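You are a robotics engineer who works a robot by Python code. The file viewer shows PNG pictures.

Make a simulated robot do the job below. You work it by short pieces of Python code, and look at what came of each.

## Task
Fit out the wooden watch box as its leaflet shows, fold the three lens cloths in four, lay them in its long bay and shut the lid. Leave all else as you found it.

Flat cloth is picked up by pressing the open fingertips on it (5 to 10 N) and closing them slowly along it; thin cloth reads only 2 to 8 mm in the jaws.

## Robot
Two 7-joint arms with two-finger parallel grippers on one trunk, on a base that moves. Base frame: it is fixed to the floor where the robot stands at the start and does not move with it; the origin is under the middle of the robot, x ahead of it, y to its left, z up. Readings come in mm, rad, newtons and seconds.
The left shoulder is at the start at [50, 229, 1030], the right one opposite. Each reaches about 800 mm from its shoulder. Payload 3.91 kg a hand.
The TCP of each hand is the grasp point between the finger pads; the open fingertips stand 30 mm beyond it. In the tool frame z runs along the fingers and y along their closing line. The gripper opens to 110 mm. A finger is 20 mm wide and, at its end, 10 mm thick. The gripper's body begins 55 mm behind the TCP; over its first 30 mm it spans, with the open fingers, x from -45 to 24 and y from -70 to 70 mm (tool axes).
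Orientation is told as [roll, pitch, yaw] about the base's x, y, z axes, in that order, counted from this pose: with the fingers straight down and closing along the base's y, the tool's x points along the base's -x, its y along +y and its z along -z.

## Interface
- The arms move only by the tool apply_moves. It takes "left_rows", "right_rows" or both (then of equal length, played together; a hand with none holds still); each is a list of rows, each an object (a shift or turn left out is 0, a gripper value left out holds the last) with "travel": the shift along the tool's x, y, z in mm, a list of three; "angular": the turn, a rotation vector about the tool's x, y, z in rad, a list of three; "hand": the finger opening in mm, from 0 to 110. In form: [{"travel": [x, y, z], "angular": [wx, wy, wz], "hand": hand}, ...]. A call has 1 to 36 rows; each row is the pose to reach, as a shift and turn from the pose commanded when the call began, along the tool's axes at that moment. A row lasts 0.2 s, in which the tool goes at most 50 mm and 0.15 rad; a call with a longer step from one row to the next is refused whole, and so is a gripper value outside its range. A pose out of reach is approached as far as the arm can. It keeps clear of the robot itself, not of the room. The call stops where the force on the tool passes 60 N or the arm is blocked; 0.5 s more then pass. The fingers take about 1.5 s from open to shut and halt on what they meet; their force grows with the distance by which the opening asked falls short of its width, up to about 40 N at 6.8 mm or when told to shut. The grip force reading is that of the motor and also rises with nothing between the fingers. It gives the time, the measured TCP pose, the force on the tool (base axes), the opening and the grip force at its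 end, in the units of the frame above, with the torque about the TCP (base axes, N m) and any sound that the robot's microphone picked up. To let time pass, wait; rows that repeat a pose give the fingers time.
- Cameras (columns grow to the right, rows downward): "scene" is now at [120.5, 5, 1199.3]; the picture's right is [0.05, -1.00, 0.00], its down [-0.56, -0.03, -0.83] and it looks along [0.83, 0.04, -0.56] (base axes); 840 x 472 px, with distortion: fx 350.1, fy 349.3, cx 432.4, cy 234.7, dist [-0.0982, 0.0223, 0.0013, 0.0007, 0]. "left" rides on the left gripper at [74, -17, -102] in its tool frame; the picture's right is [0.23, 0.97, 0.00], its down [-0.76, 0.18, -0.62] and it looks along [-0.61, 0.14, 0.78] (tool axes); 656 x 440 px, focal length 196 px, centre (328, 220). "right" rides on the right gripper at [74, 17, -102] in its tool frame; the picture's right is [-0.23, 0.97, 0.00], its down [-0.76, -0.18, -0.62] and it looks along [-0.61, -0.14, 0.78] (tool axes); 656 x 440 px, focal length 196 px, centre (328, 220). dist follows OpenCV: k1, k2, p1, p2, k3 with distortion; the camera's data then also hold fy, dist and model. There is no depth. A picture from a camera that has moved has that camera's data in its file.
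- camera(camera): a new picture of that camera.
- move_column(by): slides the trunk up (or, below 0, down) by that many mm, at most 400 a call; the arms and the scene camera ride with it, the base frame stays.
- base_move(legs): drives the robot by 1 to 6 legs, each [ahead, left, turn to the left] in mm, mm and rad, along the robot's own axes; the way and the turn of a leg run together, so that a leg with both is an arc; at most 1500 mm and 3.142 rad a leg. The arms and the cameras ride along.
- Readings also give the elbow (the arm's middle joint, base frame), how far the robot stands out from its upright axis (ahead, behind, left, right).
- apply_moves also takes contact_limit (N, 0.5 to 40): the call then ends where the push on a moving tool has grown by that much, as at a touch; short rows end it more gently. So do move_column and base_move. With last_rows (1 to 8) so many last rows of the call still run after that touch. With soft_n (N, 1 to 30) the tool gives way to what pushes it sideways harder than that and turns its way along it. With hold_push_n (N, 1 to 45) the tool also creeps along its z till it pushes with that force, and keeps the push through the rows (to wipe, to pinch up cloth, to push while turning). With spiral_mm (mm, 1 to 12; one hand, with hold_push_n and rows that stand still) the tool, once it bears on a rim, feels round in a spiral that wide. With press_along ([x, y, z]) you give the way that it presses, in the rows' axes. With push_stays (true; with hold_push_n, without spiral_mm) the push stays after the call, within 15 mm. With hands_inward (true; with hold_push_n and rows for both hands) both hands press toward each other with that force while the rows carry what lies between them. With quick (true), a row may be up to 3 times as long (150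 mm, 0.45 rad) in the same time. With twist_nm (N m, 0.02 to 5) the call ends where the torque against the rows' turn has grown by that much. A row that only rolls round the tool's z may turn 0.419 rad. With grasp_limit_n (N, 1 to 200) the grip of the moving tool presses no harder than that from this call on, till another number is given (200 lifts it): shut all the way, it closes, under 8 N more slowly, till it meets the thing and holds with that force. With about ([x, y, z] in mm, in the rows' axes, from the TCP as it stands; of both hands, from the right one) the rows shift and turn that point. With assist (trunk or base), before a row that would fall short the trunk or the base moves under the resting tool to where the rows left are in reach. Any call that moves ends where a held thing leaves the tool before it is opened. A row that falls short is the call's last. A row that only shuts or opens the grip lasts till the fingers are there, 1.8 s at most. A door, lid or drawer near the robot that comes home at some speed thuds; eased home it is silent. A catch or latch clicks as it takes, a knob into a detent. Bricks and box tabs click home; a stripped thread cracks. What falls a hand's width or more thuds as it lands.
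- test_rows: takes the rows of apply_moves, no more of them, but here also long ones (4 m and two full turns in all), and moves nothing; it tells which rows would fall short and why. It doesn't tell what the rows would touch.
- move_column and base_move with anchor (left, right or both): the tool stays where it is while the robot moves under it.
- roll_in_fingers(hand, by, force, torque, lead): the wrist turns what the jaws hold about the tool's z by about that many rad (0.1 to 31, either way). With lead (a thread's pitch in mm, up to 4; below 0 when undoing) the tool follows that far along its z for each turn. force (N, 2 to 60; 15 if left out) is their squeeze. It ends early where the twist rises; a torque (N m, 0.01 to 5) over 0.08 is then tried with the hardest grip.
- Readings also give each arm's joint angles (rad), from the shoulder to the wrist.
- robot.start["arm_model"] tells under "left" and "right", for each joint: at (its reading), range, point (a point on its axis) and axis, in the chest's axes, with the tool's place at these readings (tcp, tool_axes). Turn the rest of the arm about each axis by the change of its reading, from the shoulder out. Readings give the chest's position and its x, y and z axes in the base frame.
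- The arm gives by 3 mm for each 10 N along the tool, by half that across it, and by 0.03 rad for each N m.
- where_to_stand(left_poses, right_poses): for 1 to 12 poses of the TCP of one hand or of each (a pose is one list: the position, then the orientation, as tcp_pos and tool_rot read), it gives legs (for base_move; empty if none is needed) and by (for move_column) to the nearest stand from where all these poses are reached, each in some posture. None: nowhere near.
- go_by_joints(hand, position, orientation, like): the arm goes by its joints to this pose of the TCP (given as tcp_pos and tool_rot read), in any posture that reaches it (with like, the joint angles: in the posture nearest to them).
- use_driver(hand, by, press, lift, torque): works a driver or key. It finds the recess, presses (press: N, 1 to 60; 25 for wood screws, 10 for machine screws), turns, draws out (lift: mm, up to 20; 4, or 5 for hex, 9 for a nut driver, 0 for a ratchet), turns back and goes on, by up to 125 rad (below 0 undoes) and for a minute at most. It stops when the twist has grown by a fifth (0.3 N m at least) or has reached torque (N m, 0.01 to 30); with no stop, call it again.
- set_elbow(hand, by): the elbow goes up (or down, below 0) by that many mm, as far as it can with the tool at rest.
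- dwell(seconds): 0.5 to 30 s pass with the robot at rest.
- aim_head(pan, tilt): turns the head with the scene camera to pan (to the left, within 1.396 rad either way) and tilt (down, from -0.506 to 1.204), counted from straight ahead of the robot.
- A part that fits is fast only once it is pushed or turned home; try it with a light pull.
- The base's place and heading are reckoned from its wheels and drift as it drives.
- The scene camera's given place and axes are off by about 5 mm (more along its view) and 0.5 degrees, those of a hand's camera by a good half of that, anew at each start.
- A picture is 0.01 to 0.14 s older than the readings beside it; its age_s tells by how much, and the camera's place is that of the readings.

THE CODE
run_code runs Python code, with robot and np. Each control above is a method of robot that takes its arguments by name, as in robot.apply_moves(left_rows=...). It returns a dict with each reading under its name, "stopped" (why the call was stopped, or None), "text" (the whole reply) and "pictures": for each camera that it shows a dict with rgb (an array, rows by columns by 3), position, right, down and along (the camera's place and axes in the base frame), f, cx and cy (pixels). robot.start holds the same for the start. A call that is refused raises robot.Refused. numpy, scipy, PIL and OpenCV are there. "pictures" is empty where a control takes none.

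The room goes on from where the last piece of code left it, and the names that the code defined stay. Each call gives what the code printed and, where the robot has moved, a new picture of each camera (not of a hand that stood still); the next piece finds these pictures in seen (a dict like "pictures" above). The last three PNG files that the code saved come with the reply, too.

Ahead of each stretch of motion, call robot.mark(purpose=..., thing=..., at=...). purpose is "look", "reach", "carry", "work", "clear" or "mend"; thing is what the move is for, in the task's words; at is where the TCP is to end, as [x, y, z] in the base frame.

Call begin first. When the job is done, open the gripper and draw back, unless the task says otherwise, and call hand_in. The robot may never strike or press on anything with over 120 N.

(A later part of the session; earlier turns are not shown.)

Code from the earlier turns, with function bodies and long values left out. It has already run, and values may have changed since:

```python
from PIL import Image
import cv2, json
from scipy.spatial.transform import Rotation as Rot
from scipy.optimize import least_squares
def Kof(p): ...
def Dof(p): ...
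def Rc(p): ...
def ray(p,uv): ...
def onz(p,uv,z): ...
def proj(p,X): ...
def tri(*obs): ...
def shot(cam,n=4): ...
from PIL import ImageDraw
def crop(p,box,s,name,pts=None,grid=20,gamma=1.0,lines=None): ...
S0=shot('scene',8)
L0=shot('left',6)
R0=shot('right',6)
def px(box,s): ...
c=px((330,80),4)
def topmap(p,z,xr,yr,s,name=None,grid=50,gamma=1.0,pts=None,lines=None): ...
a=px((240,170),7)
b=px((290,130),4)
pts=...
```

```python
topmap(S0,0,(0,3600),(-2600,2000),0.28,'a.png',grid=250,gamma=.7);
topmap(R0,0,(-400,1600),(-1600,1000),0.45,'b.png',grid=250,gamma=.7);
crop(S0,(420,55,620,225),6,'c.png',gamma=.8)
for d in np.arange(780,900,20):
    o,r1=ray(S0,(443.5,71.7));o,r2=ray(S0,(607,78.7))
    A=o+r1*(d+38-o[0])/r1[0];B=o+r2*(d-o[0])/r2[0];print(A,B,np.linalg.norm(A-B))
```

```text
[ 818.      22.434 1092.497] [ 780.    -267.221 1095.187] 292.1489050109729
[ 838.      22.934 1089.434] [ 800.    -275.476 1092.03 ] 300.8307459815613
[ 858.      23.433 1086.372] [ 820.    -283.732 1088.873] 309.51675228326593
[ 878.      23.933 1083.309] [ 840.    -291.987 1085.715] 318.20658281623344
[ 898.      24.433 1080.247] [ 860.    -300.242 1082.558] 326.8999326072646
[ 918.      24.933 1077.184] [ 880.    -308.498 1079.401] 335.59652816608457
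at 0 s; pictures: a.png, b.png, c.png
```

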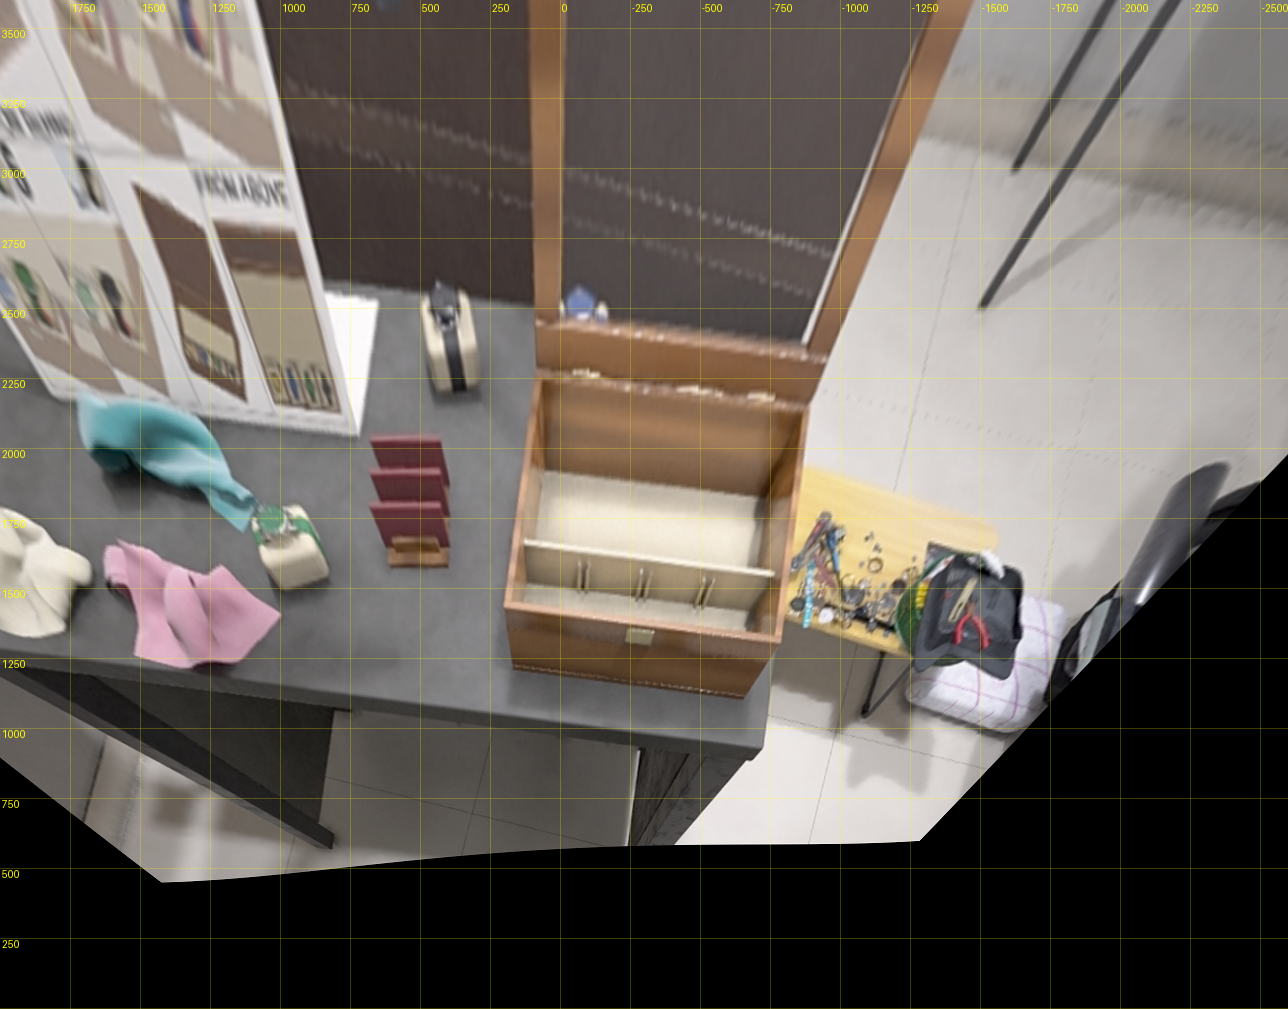

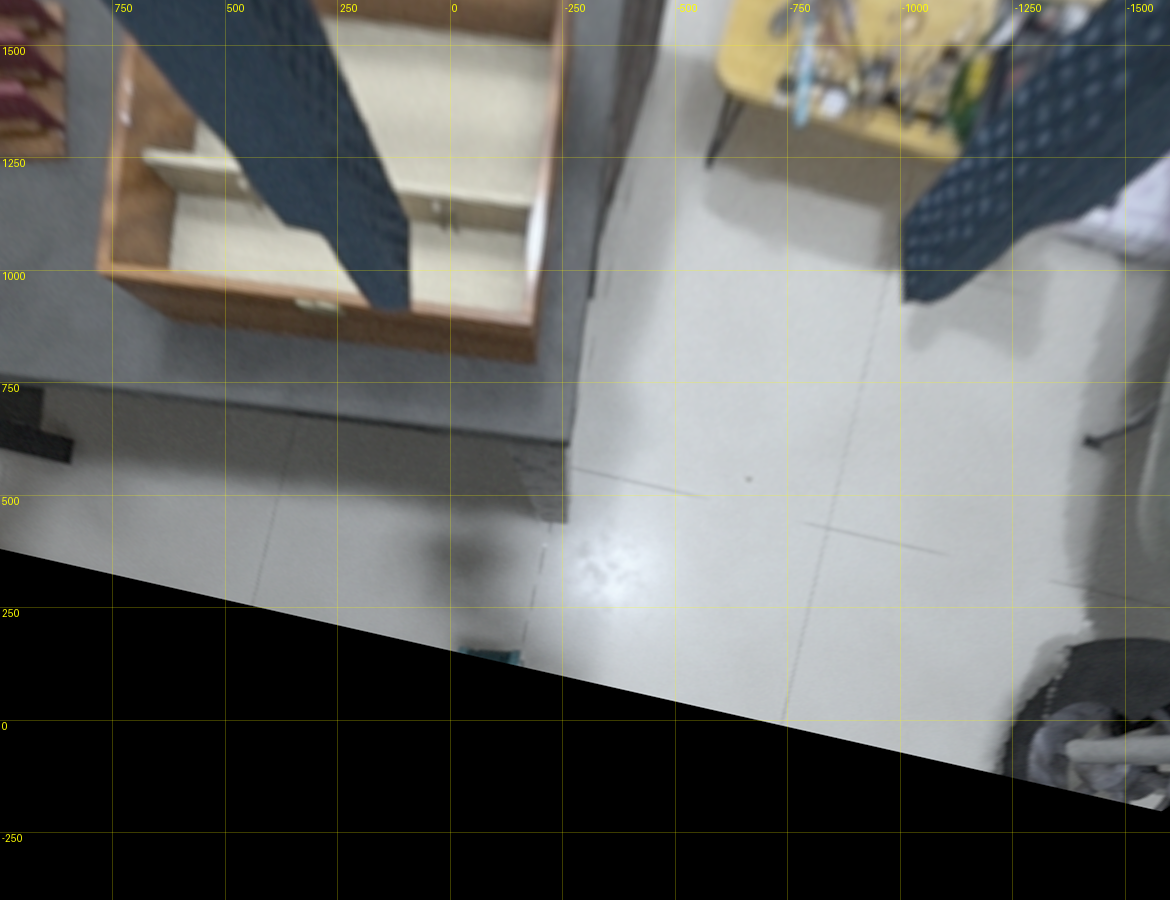

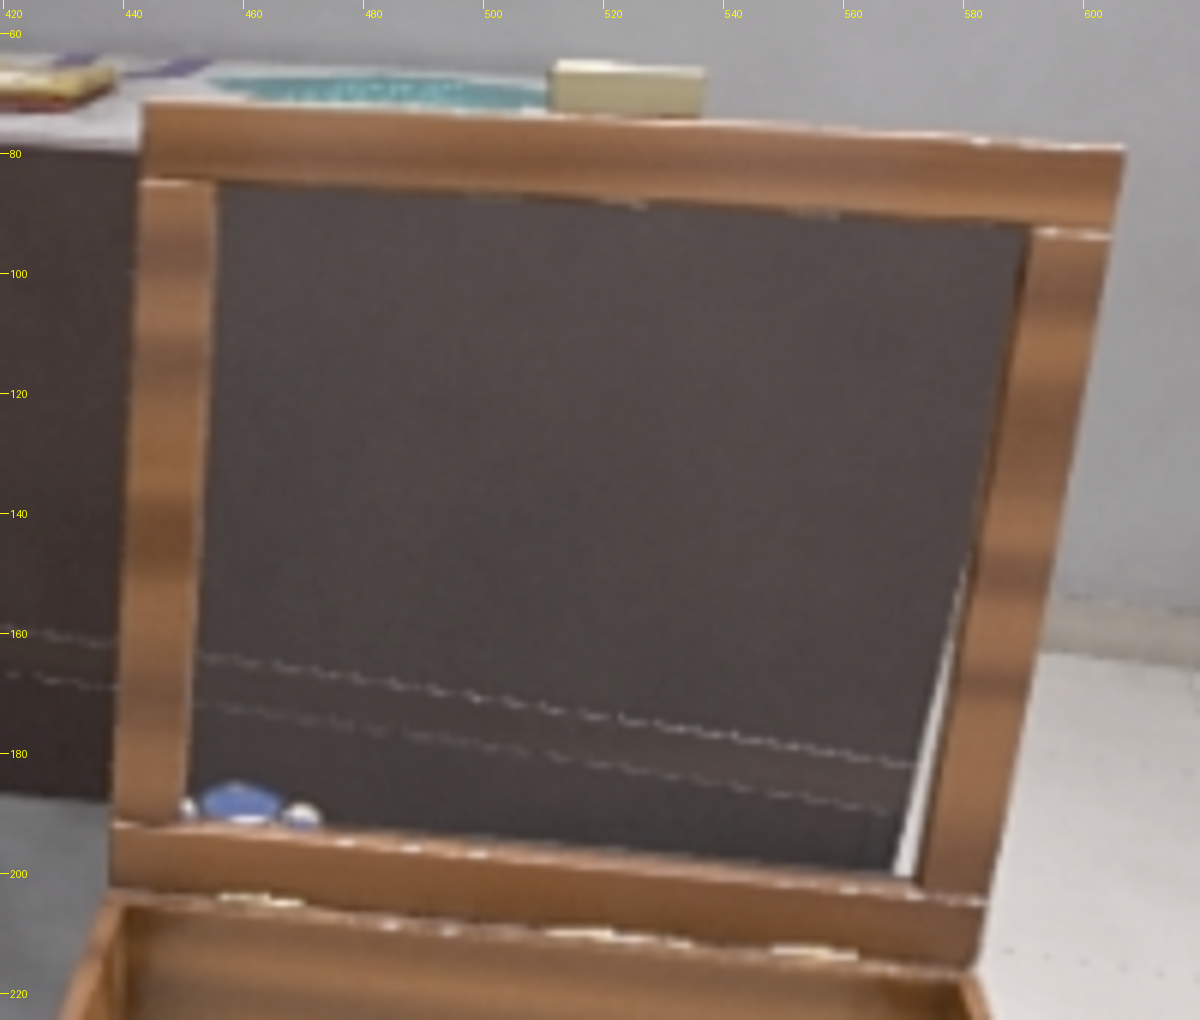

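```python
RD=np.diag([-1.,1,-1])
def Rrpy(r): return Rot.from_euler('xyz',r).as_matrix()@RD
def rpy(R): return Rot.from_matrix(R@RD).as_euler('xyz')
def Ryaw(deg,pitch=0,roll=0): return Rrpy(np.radians([roll,pitch,deg]))
ST=dict(robot.start)
def upd(r):
    for k,v in r.items():
        if k not in('pictures','text'): ST[k]=v
    return r
def pose(h): return np.array(ST[h+'_tcp_pos'],float),Rrpy(ST[h+'_tool_rot'])
AM=robot.start['arm_model']
def fk(h,q,chest=None,axes=None):
    m=AM[h];R=np.eye(3);t=np.zeros(3);P=[]
    for i in range(7):
        p=np.array(m['point'][i]);ax=np.array(m['axis'][i]);ax=ax/np.linalg.norm(ax)
        P.append(R@p+t)
        Ri=Rot.from_rotvec(ax*(q[i]-m['at'][i])).as_matrix()
        t=R@(p-Ri@p)+t;R=R@Ri
    P.append(R@np.array(m['tcp'])+t);Rt=R@np.array(m['tool_axes']).T
    C=np.array(ST['chest position'] if chest is None else chest,float);A=np.array(ST['chest axes'] if axes is None else axes,float).T
    return np.array(P)@A.T+C,A@Rt
def chest_at(x,y,hd,z=1030):
    c,s=np.cos(np.radians(hd)),np.sin(np.radians(hd));return [x,y,z],[[c,s,0],[-s,c,0],[0,0,1]]
def ik(h,p,R,q0=None,ch=(None,None),w=1.0):
    rg=np.array(AM[h]['range']);q0=np.array(ST[h+'_joint angles'] if q0 is None else q0,float)
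    q0=np.clip(q0,rg[:,0]+.021,rg[:,1]-.021)
    def f(q):
        P,Rt=fk(h,q,*ch);return np.r_[P[-1]-p,200*Rot.from_matrix(Rt@R.T).as_rotvec(),w*(q-q0)]
    s=least_squares(f,q0,bounds=(rg[:,0]+.02,rg[:,1]-.02));return s.x,np.linalg.norm(s.fun[:6])
print(fk('left',ST['left_joint angles'])[0])
LP=[[700,200,790,0,0,-np.pi/2],[785,200,790,0,0,-np.pi/2],[575,-20,810,0,0,-.12],[556,-176,810,0,0,-.12],[556,-176,900,0,0,-.12]]
print(robot.where_to_stand(left_poses=LP)['text'])
print(robot.where_to_stand(left_poses=LP+[[940,150,780,0,0,-.12],[680,365,780,0,0,-1.3]])['text'])
for st in [(200,60,-7),(220,80,-20),(250,100,-30)]:
    ch=chest_at(*st);q=None;print(st)
    for P in LP+[[680,365,780,0,0,-1.3],[940,150,780,0,0,-.12]]:
        q,e=ik('left',np.array(P[:3]),Rrpy(P[3:]),q,ch);print(P[:3],q,round(e,1),fk('left',q,*ch)[0][3])
```

```text
[[  49.9    164.6   1030.   ]
 [  49.9    229.    1030.   ]
 [ 128.449  261.816 1067.506]
 [ 316.95   319.695 1160.233]
 [ 390.417  273.253 1205.587]
 [ 520.615  142.339 1292.522]
 [ 520.594  142.502 1237.521]
 [ 520.545  142.712 1102.521]]
legs: [[150.0, 0.0, 0.0], [0.0, 0.0, -0.524]]
by: 0.0
legs: [[300.0, 75.0, 0.0], [0.0, 0.0, -0.524]]
by: 0.0
(200, 60, -7)
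[700, 200, 790] [ 2.135  0.477 -2.546  1.999 -1.708  0.773 -2.982] 73.8 [ 537.776  382.542 1166.037]
[785, 200, 790] [ 2.056  0.429 -2.546  1.776 -1.768  0.712 -2.982] 102.5 [ 551.295  367.305 1148.924]
[575, -20, 810] [ 2.109 -0.039 -2.231  1.738 -1.014  0.902 -1.749] 0.0 [ 543.917  220.457 1177.826]
[556, -176, 810] [ 1.743 -0.381 -1.88   1.133 -1.259  1.308 -1.691] 0.0 [ 536.819  115.337 1071.994]
[556, -176, 900] [ 1.894 -0.358 -1.745  1.116 -1.17   1.456 -1.716] 0.0 [ 529.995  122.34  1116.772]
[680, 365, 780] [ 2.112  0.97  -2.546  2.057 -1.873  1.041 -2.982] 84.8 [ 473.41   508.347 1110.861]
[940, 150, 780] [ 1.479 -0.001 -1.641  0.148 -1.531  1.305 -2.982] 48.8 [ 581.303  223.436 1000.167]
(220, 80, -20)
[700, 200, 790] [ 2.176  0.817 -2.546  2.161 -1.713  0.981 -2.982] 53.5 [ 599.088  418.142 1141.723]
[785, 200, 790] [ 2.114  0.751 -2.546  1.948 -1.763  0.911 -2.982] 82.9 [ 611.372  397.632 1136.866]
[575, -20, 810] [ 2.137  0.147 -2.262  1.941 -1.141  0.88  -1.478] 0.0 [ 607.103  214.971 1184.857]
[556, -176, 810] [ 1.956 -0.256 -2.119  1.349 -0.997  1.082 -1.562] 0.0 [ 573.909   93.835 1131.455]
[556, -176, 900] [ 2.098 -0.203 -1.994  1.333 -0.907  1.247 -1.604] 0.0 [ 565.322  112.583 1173.885]
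[680, 365, 780] [ 2.19   1.373 -2.546  2.226 -1.917  1.346 -2.982] 79.8 [ 512.441  538.417 1058.228]
[940, 150, 780] [ 1.506  0.232 -1.911  0.207 -1.235  1.436 -2.95 ] 0.3 [ 649.982  223.581 1003.474]
(250, 100, -30)
[700, 200, 790] [ 2.226  1.125 -2.546  2.314 -1.73   1.175 -2.982] 34.8 [ 652.729  449.299 1104.455]
[785, 200, 790] [ 2.178  1.032 -2.546  2.103 -1.766  1.102 -2.982] 65.2 [ 666.131  424.769 1112.647]
[575, -20, 810] [ 2.103  0.294 -2.215  2.097 -1.296  0.94  -1.194] 0.0 [ 675.189  204.941 1172.581]
[556, -176, 810] [ 1.924 -0.104 -2.063  1.498 -1.134  1.105 -1.331] 0.0 [ 634.775   84.818 1127.219]
[556, -176, 900] [ 2.062 -0.055 -1.937  1.483 -1.021  1.269 -1.379] 0.0 [ 628.596  104.842 1169.163]
[680, 365, 780] [-0.406  2.546 -0.726  2.362 -1.837  0.104 -2.982] 25.9 [ 597.506  377.336 1252.926]
[940, 150, 780] [-1.132  2.546  0.399  1.157 -0.747  0.96  -2.655] 13.7 [ 702.943  296.35  1124.159]
at 0 s; pictures: scene
```

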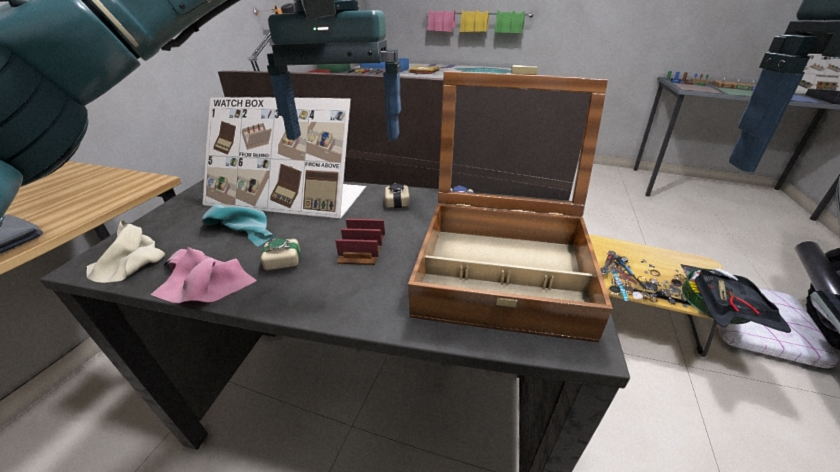

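```python
LP=[[700,200,790,0,0,90],[785,200,790,0,0,90],[700,200,900,0,0,90],[575,-20,810,0,0,-7],[556,-176,810,0,0,-7],[556,-176,900,0,0,-7],[550,-215,800,0,0,-7],[680,365,780,0,0,105],[940,150,780,0,0,0],[940,150,780,0,0,180],[930,-20,780,0,0,0]]
for st in [(200,60,-7),(240,80,-25),(260,100,-35)]:
    ch=chest_at(*st);q=None;print(st)
    for P in LP:
        q,e=ik('left',np.array(P[:3]),Rrpy(np.radians(P[3:])),None,ch);F=fk('left',q,*ch)[0];print(P,q,round(e,1),F[3].round(),F[1].round())
```

```text
(200, 60, -7)
[700, 200, 790, 0, 0, 90] [ 1.502  0.763 -1.634  1.698 -1.635  1.467 -0.509] 0.0 [ 537.  451. 1012.] [ 278.  281. 1030.]
[785, 200, 790, 0, 0, 90] [ 1.516  0.581 -1.644  1.261 -1.583  1.459 -0.767] 0.0 [ 564.  401. 1014.] [ 278.  281. 1030.]
[700, 200, 900, 0, 0, 90] [ 1.761  0.76  -1.641  1.692 -1.427  1.615 -0.519] 0.0 [ 534.  450. 1074.] [ 278.  281. 1030.]
[575, -20, 810, 0, 0, -7] [ 1.538  0.182 -1.631  1.738 -1.614  1.511 -1.583] 0.0 [ 588.  280. 1019.] [ 278.  281. 1030.]
[556, -176, 810, 0, 0, -7] [ 1.56  -0.347 -1.664  1.133 -1.542  1.485 -1.663] 0.0 [ 545.  123. 1025.] [ 278.  281. 1030.]
[556, -176, 900, 0, 0, -7] [ 1.742 -0.346 -1.562  1.116 -1.404  1.597 -1.677] 0.0 [ 541.  124. 1079.] [ 278.  281. 1030.]
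[550, -215, 800, 0, 0, -7] [ 1.448 -0.381 -1.571  1.094 -1.697  1.487 -1.665] 21.1 [537. 114. 996.] [ 278.  281. 1030.]
[680, 365, 780, 0, 0, 105] [ 1.543  1.191 -1.726  1.778 -1.619  1.396 -0.594] 0.0 [ 444.  543. 1023.] [ 278.  281. 1030.]
[940, 150, 780, 0, 0, 0] [ 1.474 -0.009 -1.577  0.131 -1.59   1.31  -2.877] 48.7 [ 581.  221. 1000.] [ 278.  281. 1030.]
[940, 150, 780, 0, 0, 180] [ 1.394  0.137 -2.546  0.055 -2.842 -1.25  -2.982] 189.1 [580. 276. 959.] [ 278.  281. 1030.]
[930, -20, 780, 0, 0, 0] [ 1.463 -0.244 -1.515  0.131 -1.684  1.21  -2.638] 80.7 [558. 152. 999.] [ 278.  281. 1030.]
(240, 80, -25)
[700, 200, 790, 0, 0, 90] [ 1.554  1.267 -1.729  2.138 -1.669  1.427 -0.256] 0.0 [ 606.  482. 1025.] [ 382.  266. 1030.]
[785, 200, 790, 0, 0, 90] [ 1.553  1.147 -1.707  1.796 -1.612  1.424 -0.482] 0.0 [ 630.  454. 1025.] [ 382.  266. 1030.]
[700, 200, 900, 0, 0, 90] [ 1.826  1.265 -1.648  2.131 -1.417  1.671 -0.263] 0.0 [ 603.  483. 1057.] [ 382.  266. 1030.]
[575, -20, 810, 0, 0, -7] [ 1.516  0.468 -1.618  2.067 -1.648  1.531 -1.226] 0.0 [ 692.  257. 1014.] [ 382.  266. 1030.]
[556, -176, 810, 0, 0, -7] [ 1.548 -0.032 -1.64   1.486 -1.588  1.5   -1.309] 0.0 [ 650.  109. 1021.] [ 382.  266. 1030.]
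[556, -176, 900, 0, 0, -7] [ 1.741 -0.031 -1.568  1.471 -1.402  1.585 -1.324] 0.0 [ 646.  111. 1082.] [ 382.  266. 1030.]
[550, -215, 800, 0, 0, -7] [ 1.534 -0.166 -1.66   1.29  -1.583  1.481 -1.369] 0.0 [ 626.   75. 1017.] [ 382.  266. 1030.]
[680, 365, 780, 0, 0, 105] [ 1.695  1.813 -1.892  2.173 -1.71   1.423 -0.497] 0.0 [ 462.  566. 1017.] [ 382.  266. 1030.]
[940, 150, 780, 0, 0, 0] [ 1.493  0.642 -1.643  0.842 -1.538  1.441 -2.505] 0.0 [ 689.  311. 1008.] [ 382.  266. 1030.]
[940, 150, 780, 0, 0, 180] [ 1.345  0.455 -2.546  0.055 -2.842 -1.496 -2.982] 174.0 [682. 266. 950.] [ 382.  266. 1030.]
[930, -20, 780, 0, 0, 0] [ 1.477  0.02  -1.628  0.132 -1.527  1.445 -2.592] 7.2 [ 656.  123. 1000.] [ 382.  266. 1030.]
(260, 100, -35)
[700, 200, 790, 0, 0, 90] [ 1.613  1.516 -1.814  2.326 -1.708  1.423 -0.14 ] 0.0 [ 639.  491. 1027.] [ 432.  259. 1030.]
[785, 200, 790, 0, 0, 90] [ 1.606  1.419 -1.776  2.009 -1.639  1.414 -0.365] 0.0 [ 661.  469. 1028.] [ 432.  259. 1030.]
[700, 200, 900, 0, 0, 90] [ 1.85   1.512 -1.619  2.319 -1.4    1.728 -0.139] 0.0 [ 639.  490. 1040.] [ 432.  259. 1030.]
[575, -20, 810, 0, 0, -7] [ 1.507  0.582 -1.615  2.191 -1.661  1.537 -1.041] 0.0 [ 741.  230. 1012.] [ 432.  259. 1030.]
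[556, -176, 810, 0, 0, -7] [ 1.539  0.103 -1.63   1.603 -1.604  1.509 -1.151] 0.0 [ 693.   91. 1019.] [ 432.  259. 1030.]
[556, -176, 900, 0, 0, -7] [ 1.744  0.103 -1.575  1.588 -1.398  1.581 -1.167] 0.0 [ 690.   93. 1084.] [ 432.  259. 1030.]
[550, -215, 800, 0, 0, -7] [ 1.527 -0.023 -1.648  1.413 -1.602  1.489 -1.214] 0.0 [ 670.   60. 1015.] [ 432.  259. 1030.]
[680, 365, 780, 0, 0, 105] [ 1.783  2.175 -1.933  2.336 -1.786  1.521 -0.511] 0.0 [457. 566. 989.] [ 432.  259. 1030.]
[940, 150, 780, 0, 0, 0] [ 1.515  0.994 -1.684  1.221 -1.544  1.41  -2.304] 0.0 [ 727.  357. 1017.] [ 432.  259. 1030.]
[940, 150, 780, 0, 0, 180] [ 1.299  0.622 -2.546  0.055 -2.842 -1.609 -2.982] 174.5 [731. 259. 945.] [ 432.  259. 1030.]
[930, -20, 780, 0, 0, 0] [ 1.495  0.51  -1.644  0.836 -1.546  1.445 -2.203] 0.0 [ 738.  208. 1007.] [ 432.  259. 1030.]
at 0 s; pictures: none, as the robot has not moved
```

```python
def leg_to(x,y,hd):
    x0,y0,h0=ST['robot x, y, heading'];th=np.radians(hd)-h0
    c,s=np.cos(h0),np.sin(h0);d=np.array([[c,s],[-s,c]])@np.array([x-x0,y-y0])
    V=np.eye(2) if abs(th)<1e-4 else np.array([[np.sin(th),-(1-np.cos(th))],[1-np.cos(th),np.sin(th)]])/th
    a=np.linalg.solve(V,d);return [float(a[0]),float(a[1]),float(th)]
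robot.mark(purpose='reach',thing='dividers',at=[770,-10,1102])
lg=leg_to(240,80,-25);print(lg)
r=upd(robot.base_move(legs=[lg]));print(r['text'])
r=upd(robot.aim_head(pan=0.44,tilt=0.75));print(r['text'])
```

```text
[216.47296464244076, 131.25606328745985, -0.4333323129985824]
time: 2.1
left_tcp_pos: [769.4, -22.4, 1102.1]
left_tool_rot: [0.002, 0.0, -0.45]
left_force: [-0.2, 0.3, 0.0]
left_wrist_torque: [-0.03, -0.01, 0.01]
left_gripper_width: 110.0
left_finger_force: 0.1
left_joint angles: [2.016, 0.358, -1.445, 1.065, -1.321, 2.012, -2.349]
left_elbow: [664.1, 226.2, 1160.0]
right_tcp_pos: [461.7, -345.8, 1133.3]
right_tool_rot: [0.0, -0.003, -0.448]
right_force: [0.5, 0.1, -0.1]
right_wrist_torque: [-0.02, 0.06, 0.0]
right_gripper_width: 110.0
right_finger_force: 0.1
right_joint angles: [-0.276, 2.405, 0.716, 1.625, -0.745, 1.747, -2.587]
right_elbow: [168.9, -363.0, 1255.0]
trunk travel left (down, up): [-250.0, 253.0]
robot x, y, heading: [235.7, 76.3, -0.453]
stands out: [570.0, 300.0, 380.0, 500.0]
chest position: [239.0, 77.6, 1030.1]
chest axes: [[0.8993, -0.4372, -0.0002], [0.4372, 0.8993, -0.0001], [0.0002, 0.0, 1.0]]
head pan, tilt: [0.054, 0.597]
time: 3.4
left_tcp_pos: [769.9, -22.4, 1102.2]
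left_tool_rot: [0.002, 0.0, -0.45]
left_force: [-0.1, 0.1, 0.1]
left_wrist_torque: [-0.01, 0.0, 0.0]
left_gripper_width: 110.0
left_finger_force: 0.1
left_joint angles: [2.016, 0.36, -1.445, 1.065, -1.321, 2.012, -2.349]
left_elbow: [664.1, 226.2, 1160.0]
right_tcp_pos: [462.0, -345.7, 1133.4]
right_tool_rot: [0.0, -0.003, -0.448]
right_force: [0.3, -0.2, 0.0]
right_wrist_torque: [0.03, 0.04, 0.01]
right_gripper_width: 110.0
right_finger_force: 0.0
right_joint angles: [-0.276, 2.407, 0.716, 1.625, -0.745, 1.747, -2.587]
right_elbow: [168.9, -363.0, 1255.0]
trunk travel left (down, up): [-250.0, 253.0]
robot x, y, heading: [237.0, 77.3, -0.456]
stands out: [570.0, 300.0, 380.0, 500.0]
chest position: [239.5, 77.7, 1030.1]
chest axes: [[0.8992, -0.4376, 0.0], [0.4376, 0.8992, 0.0], [0.0, 0.0, 1.0]]
head pan, tilt: [0.438, 0.749]
at 3 s; pictures: scene, right, left
```

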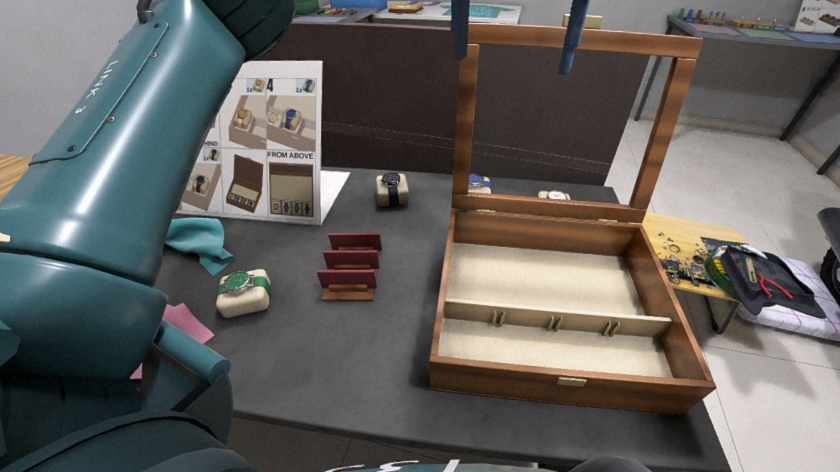

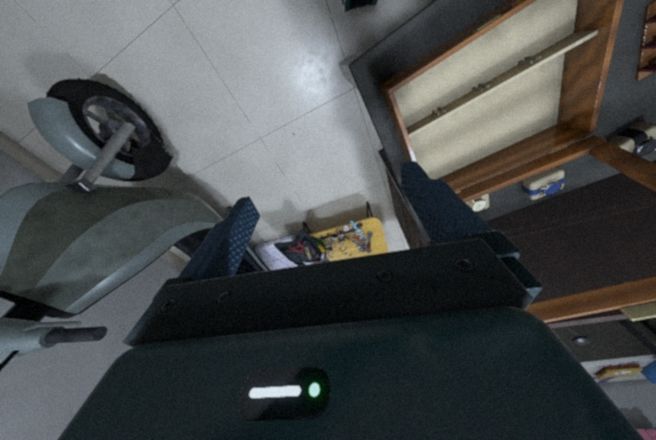

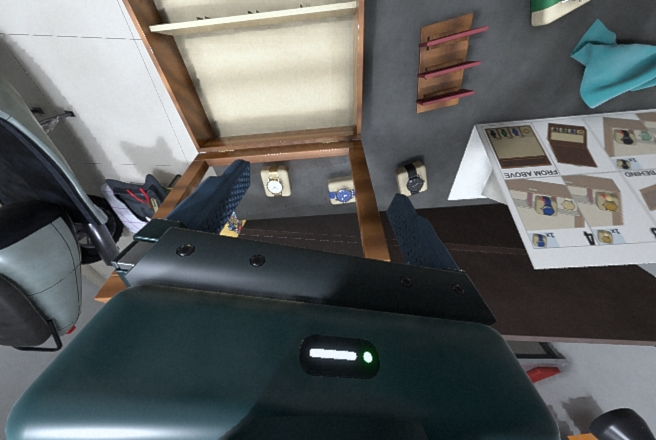

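```python
S1=shot('scene',8);L1=shot('left',8);R1=shot('right',6)
crop(S1,(185,55,335,230),6,'a.png',grid=0)
crop(L1,(240,120,460,230),6,'b.png')
crop(L1,(470,100,656,275),6,'c.png',grid=0)
Image.open('c.png').rotate(180).save('c.png')
```

```text
at 3 s; pictures: a.png, b.png, c.png
```

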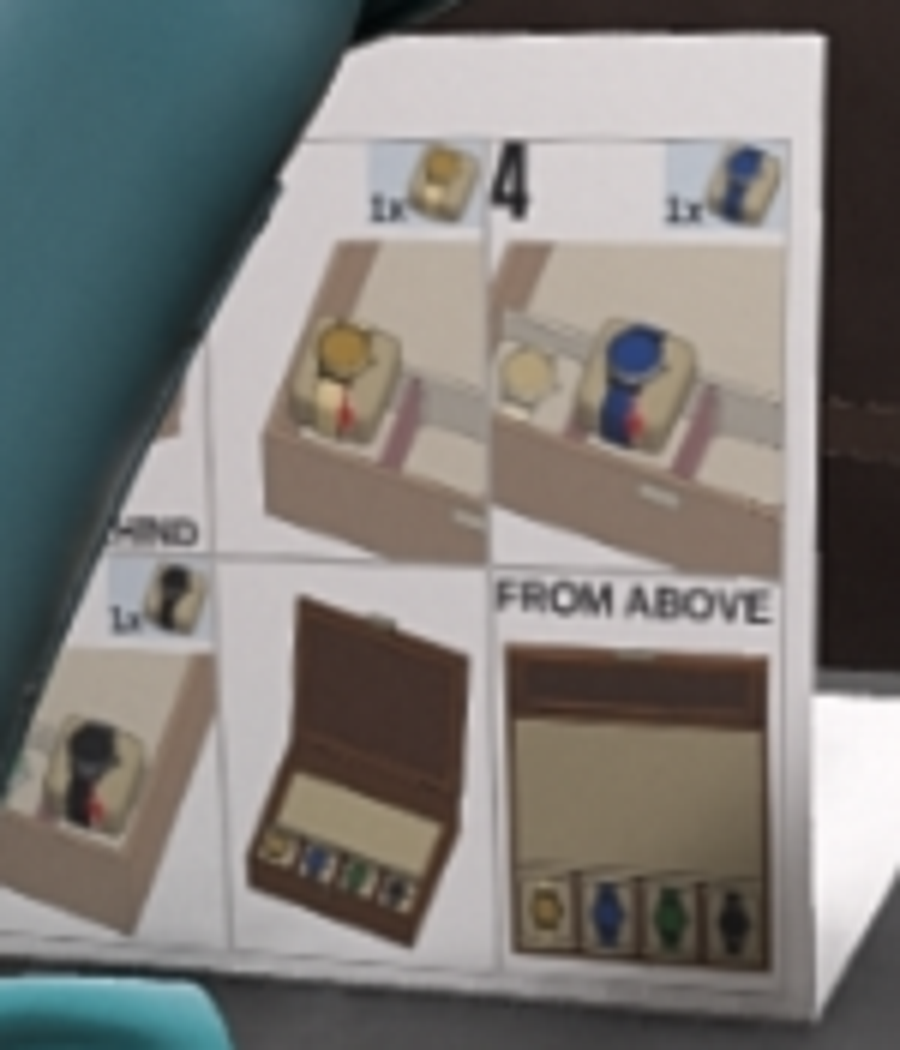

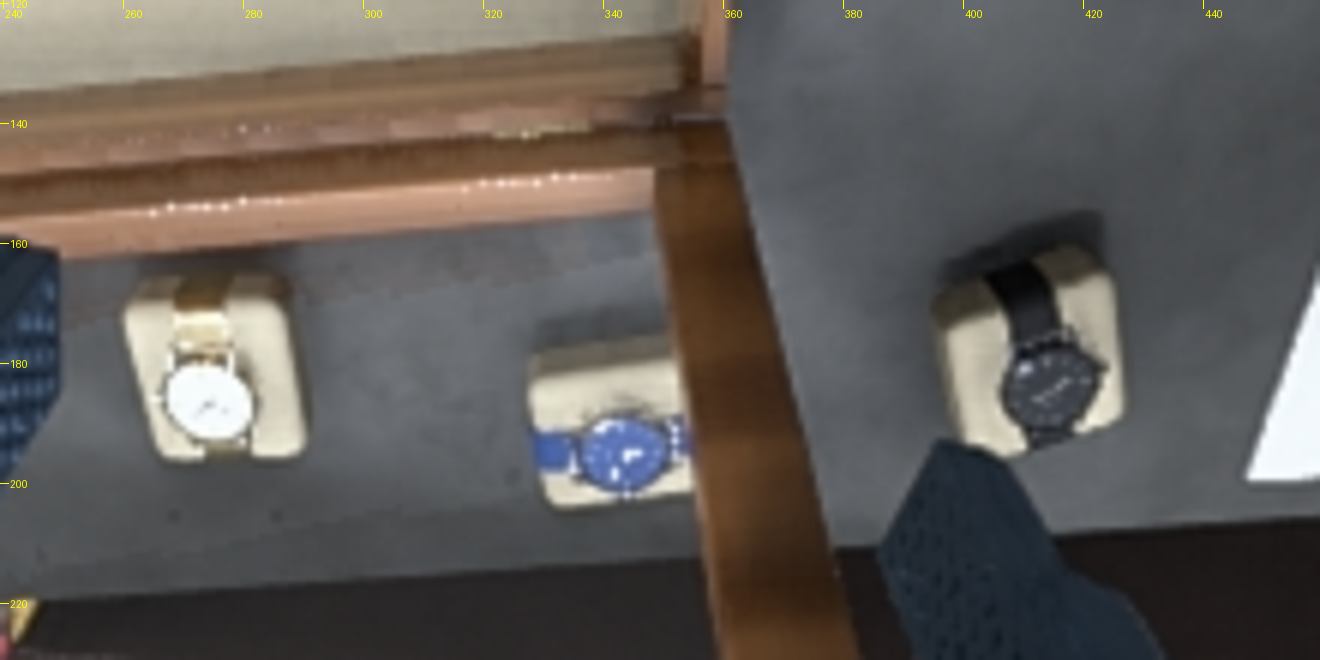

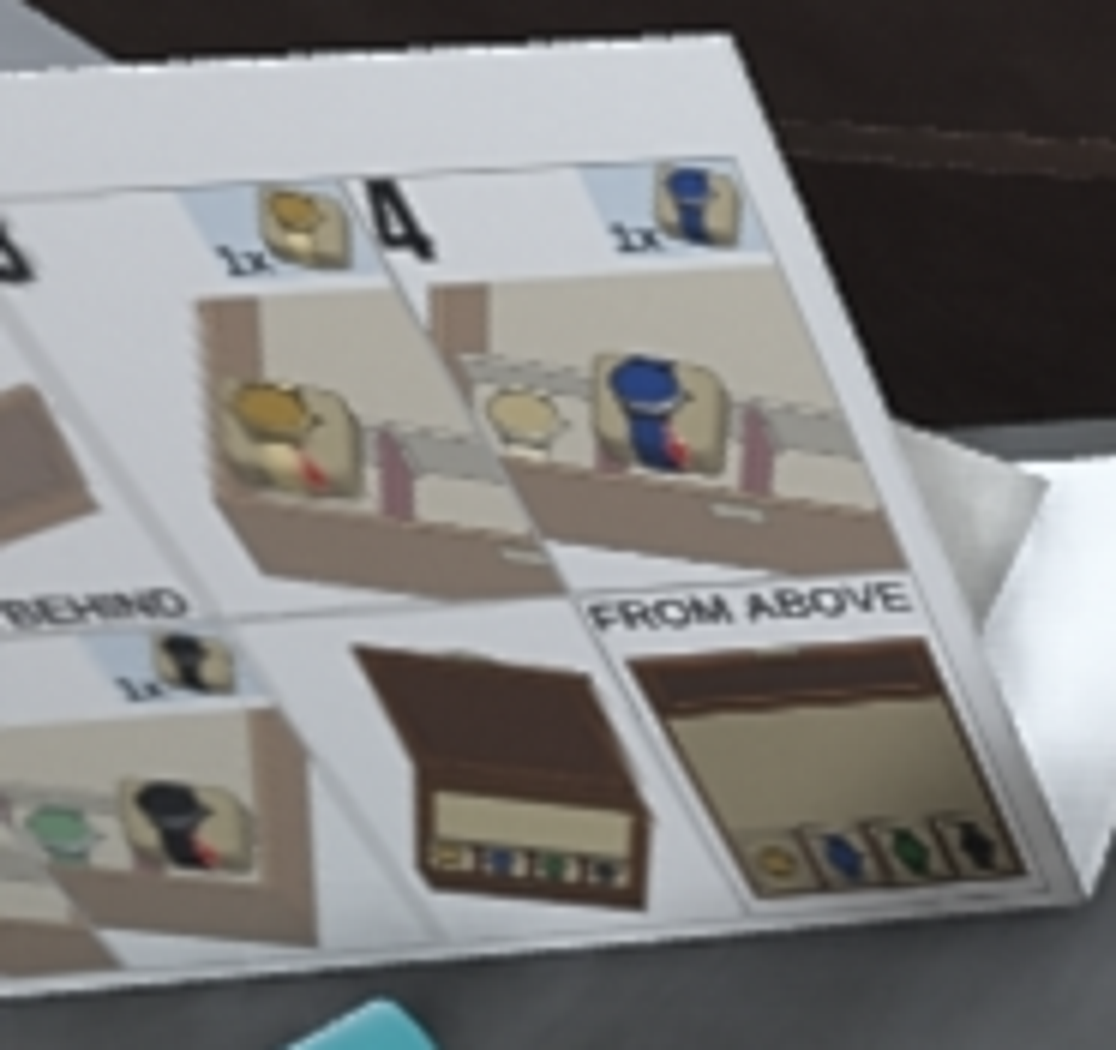

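```python
crop(S1,(420,160,730,425),4,'a.png')
crop(L1,(120,0,500,175),4,'b.png')
crop(S1,(200,160,420,330),6,'c.png')
```

```text
at 3 s; pictures: a.png, b.png, c.png
```

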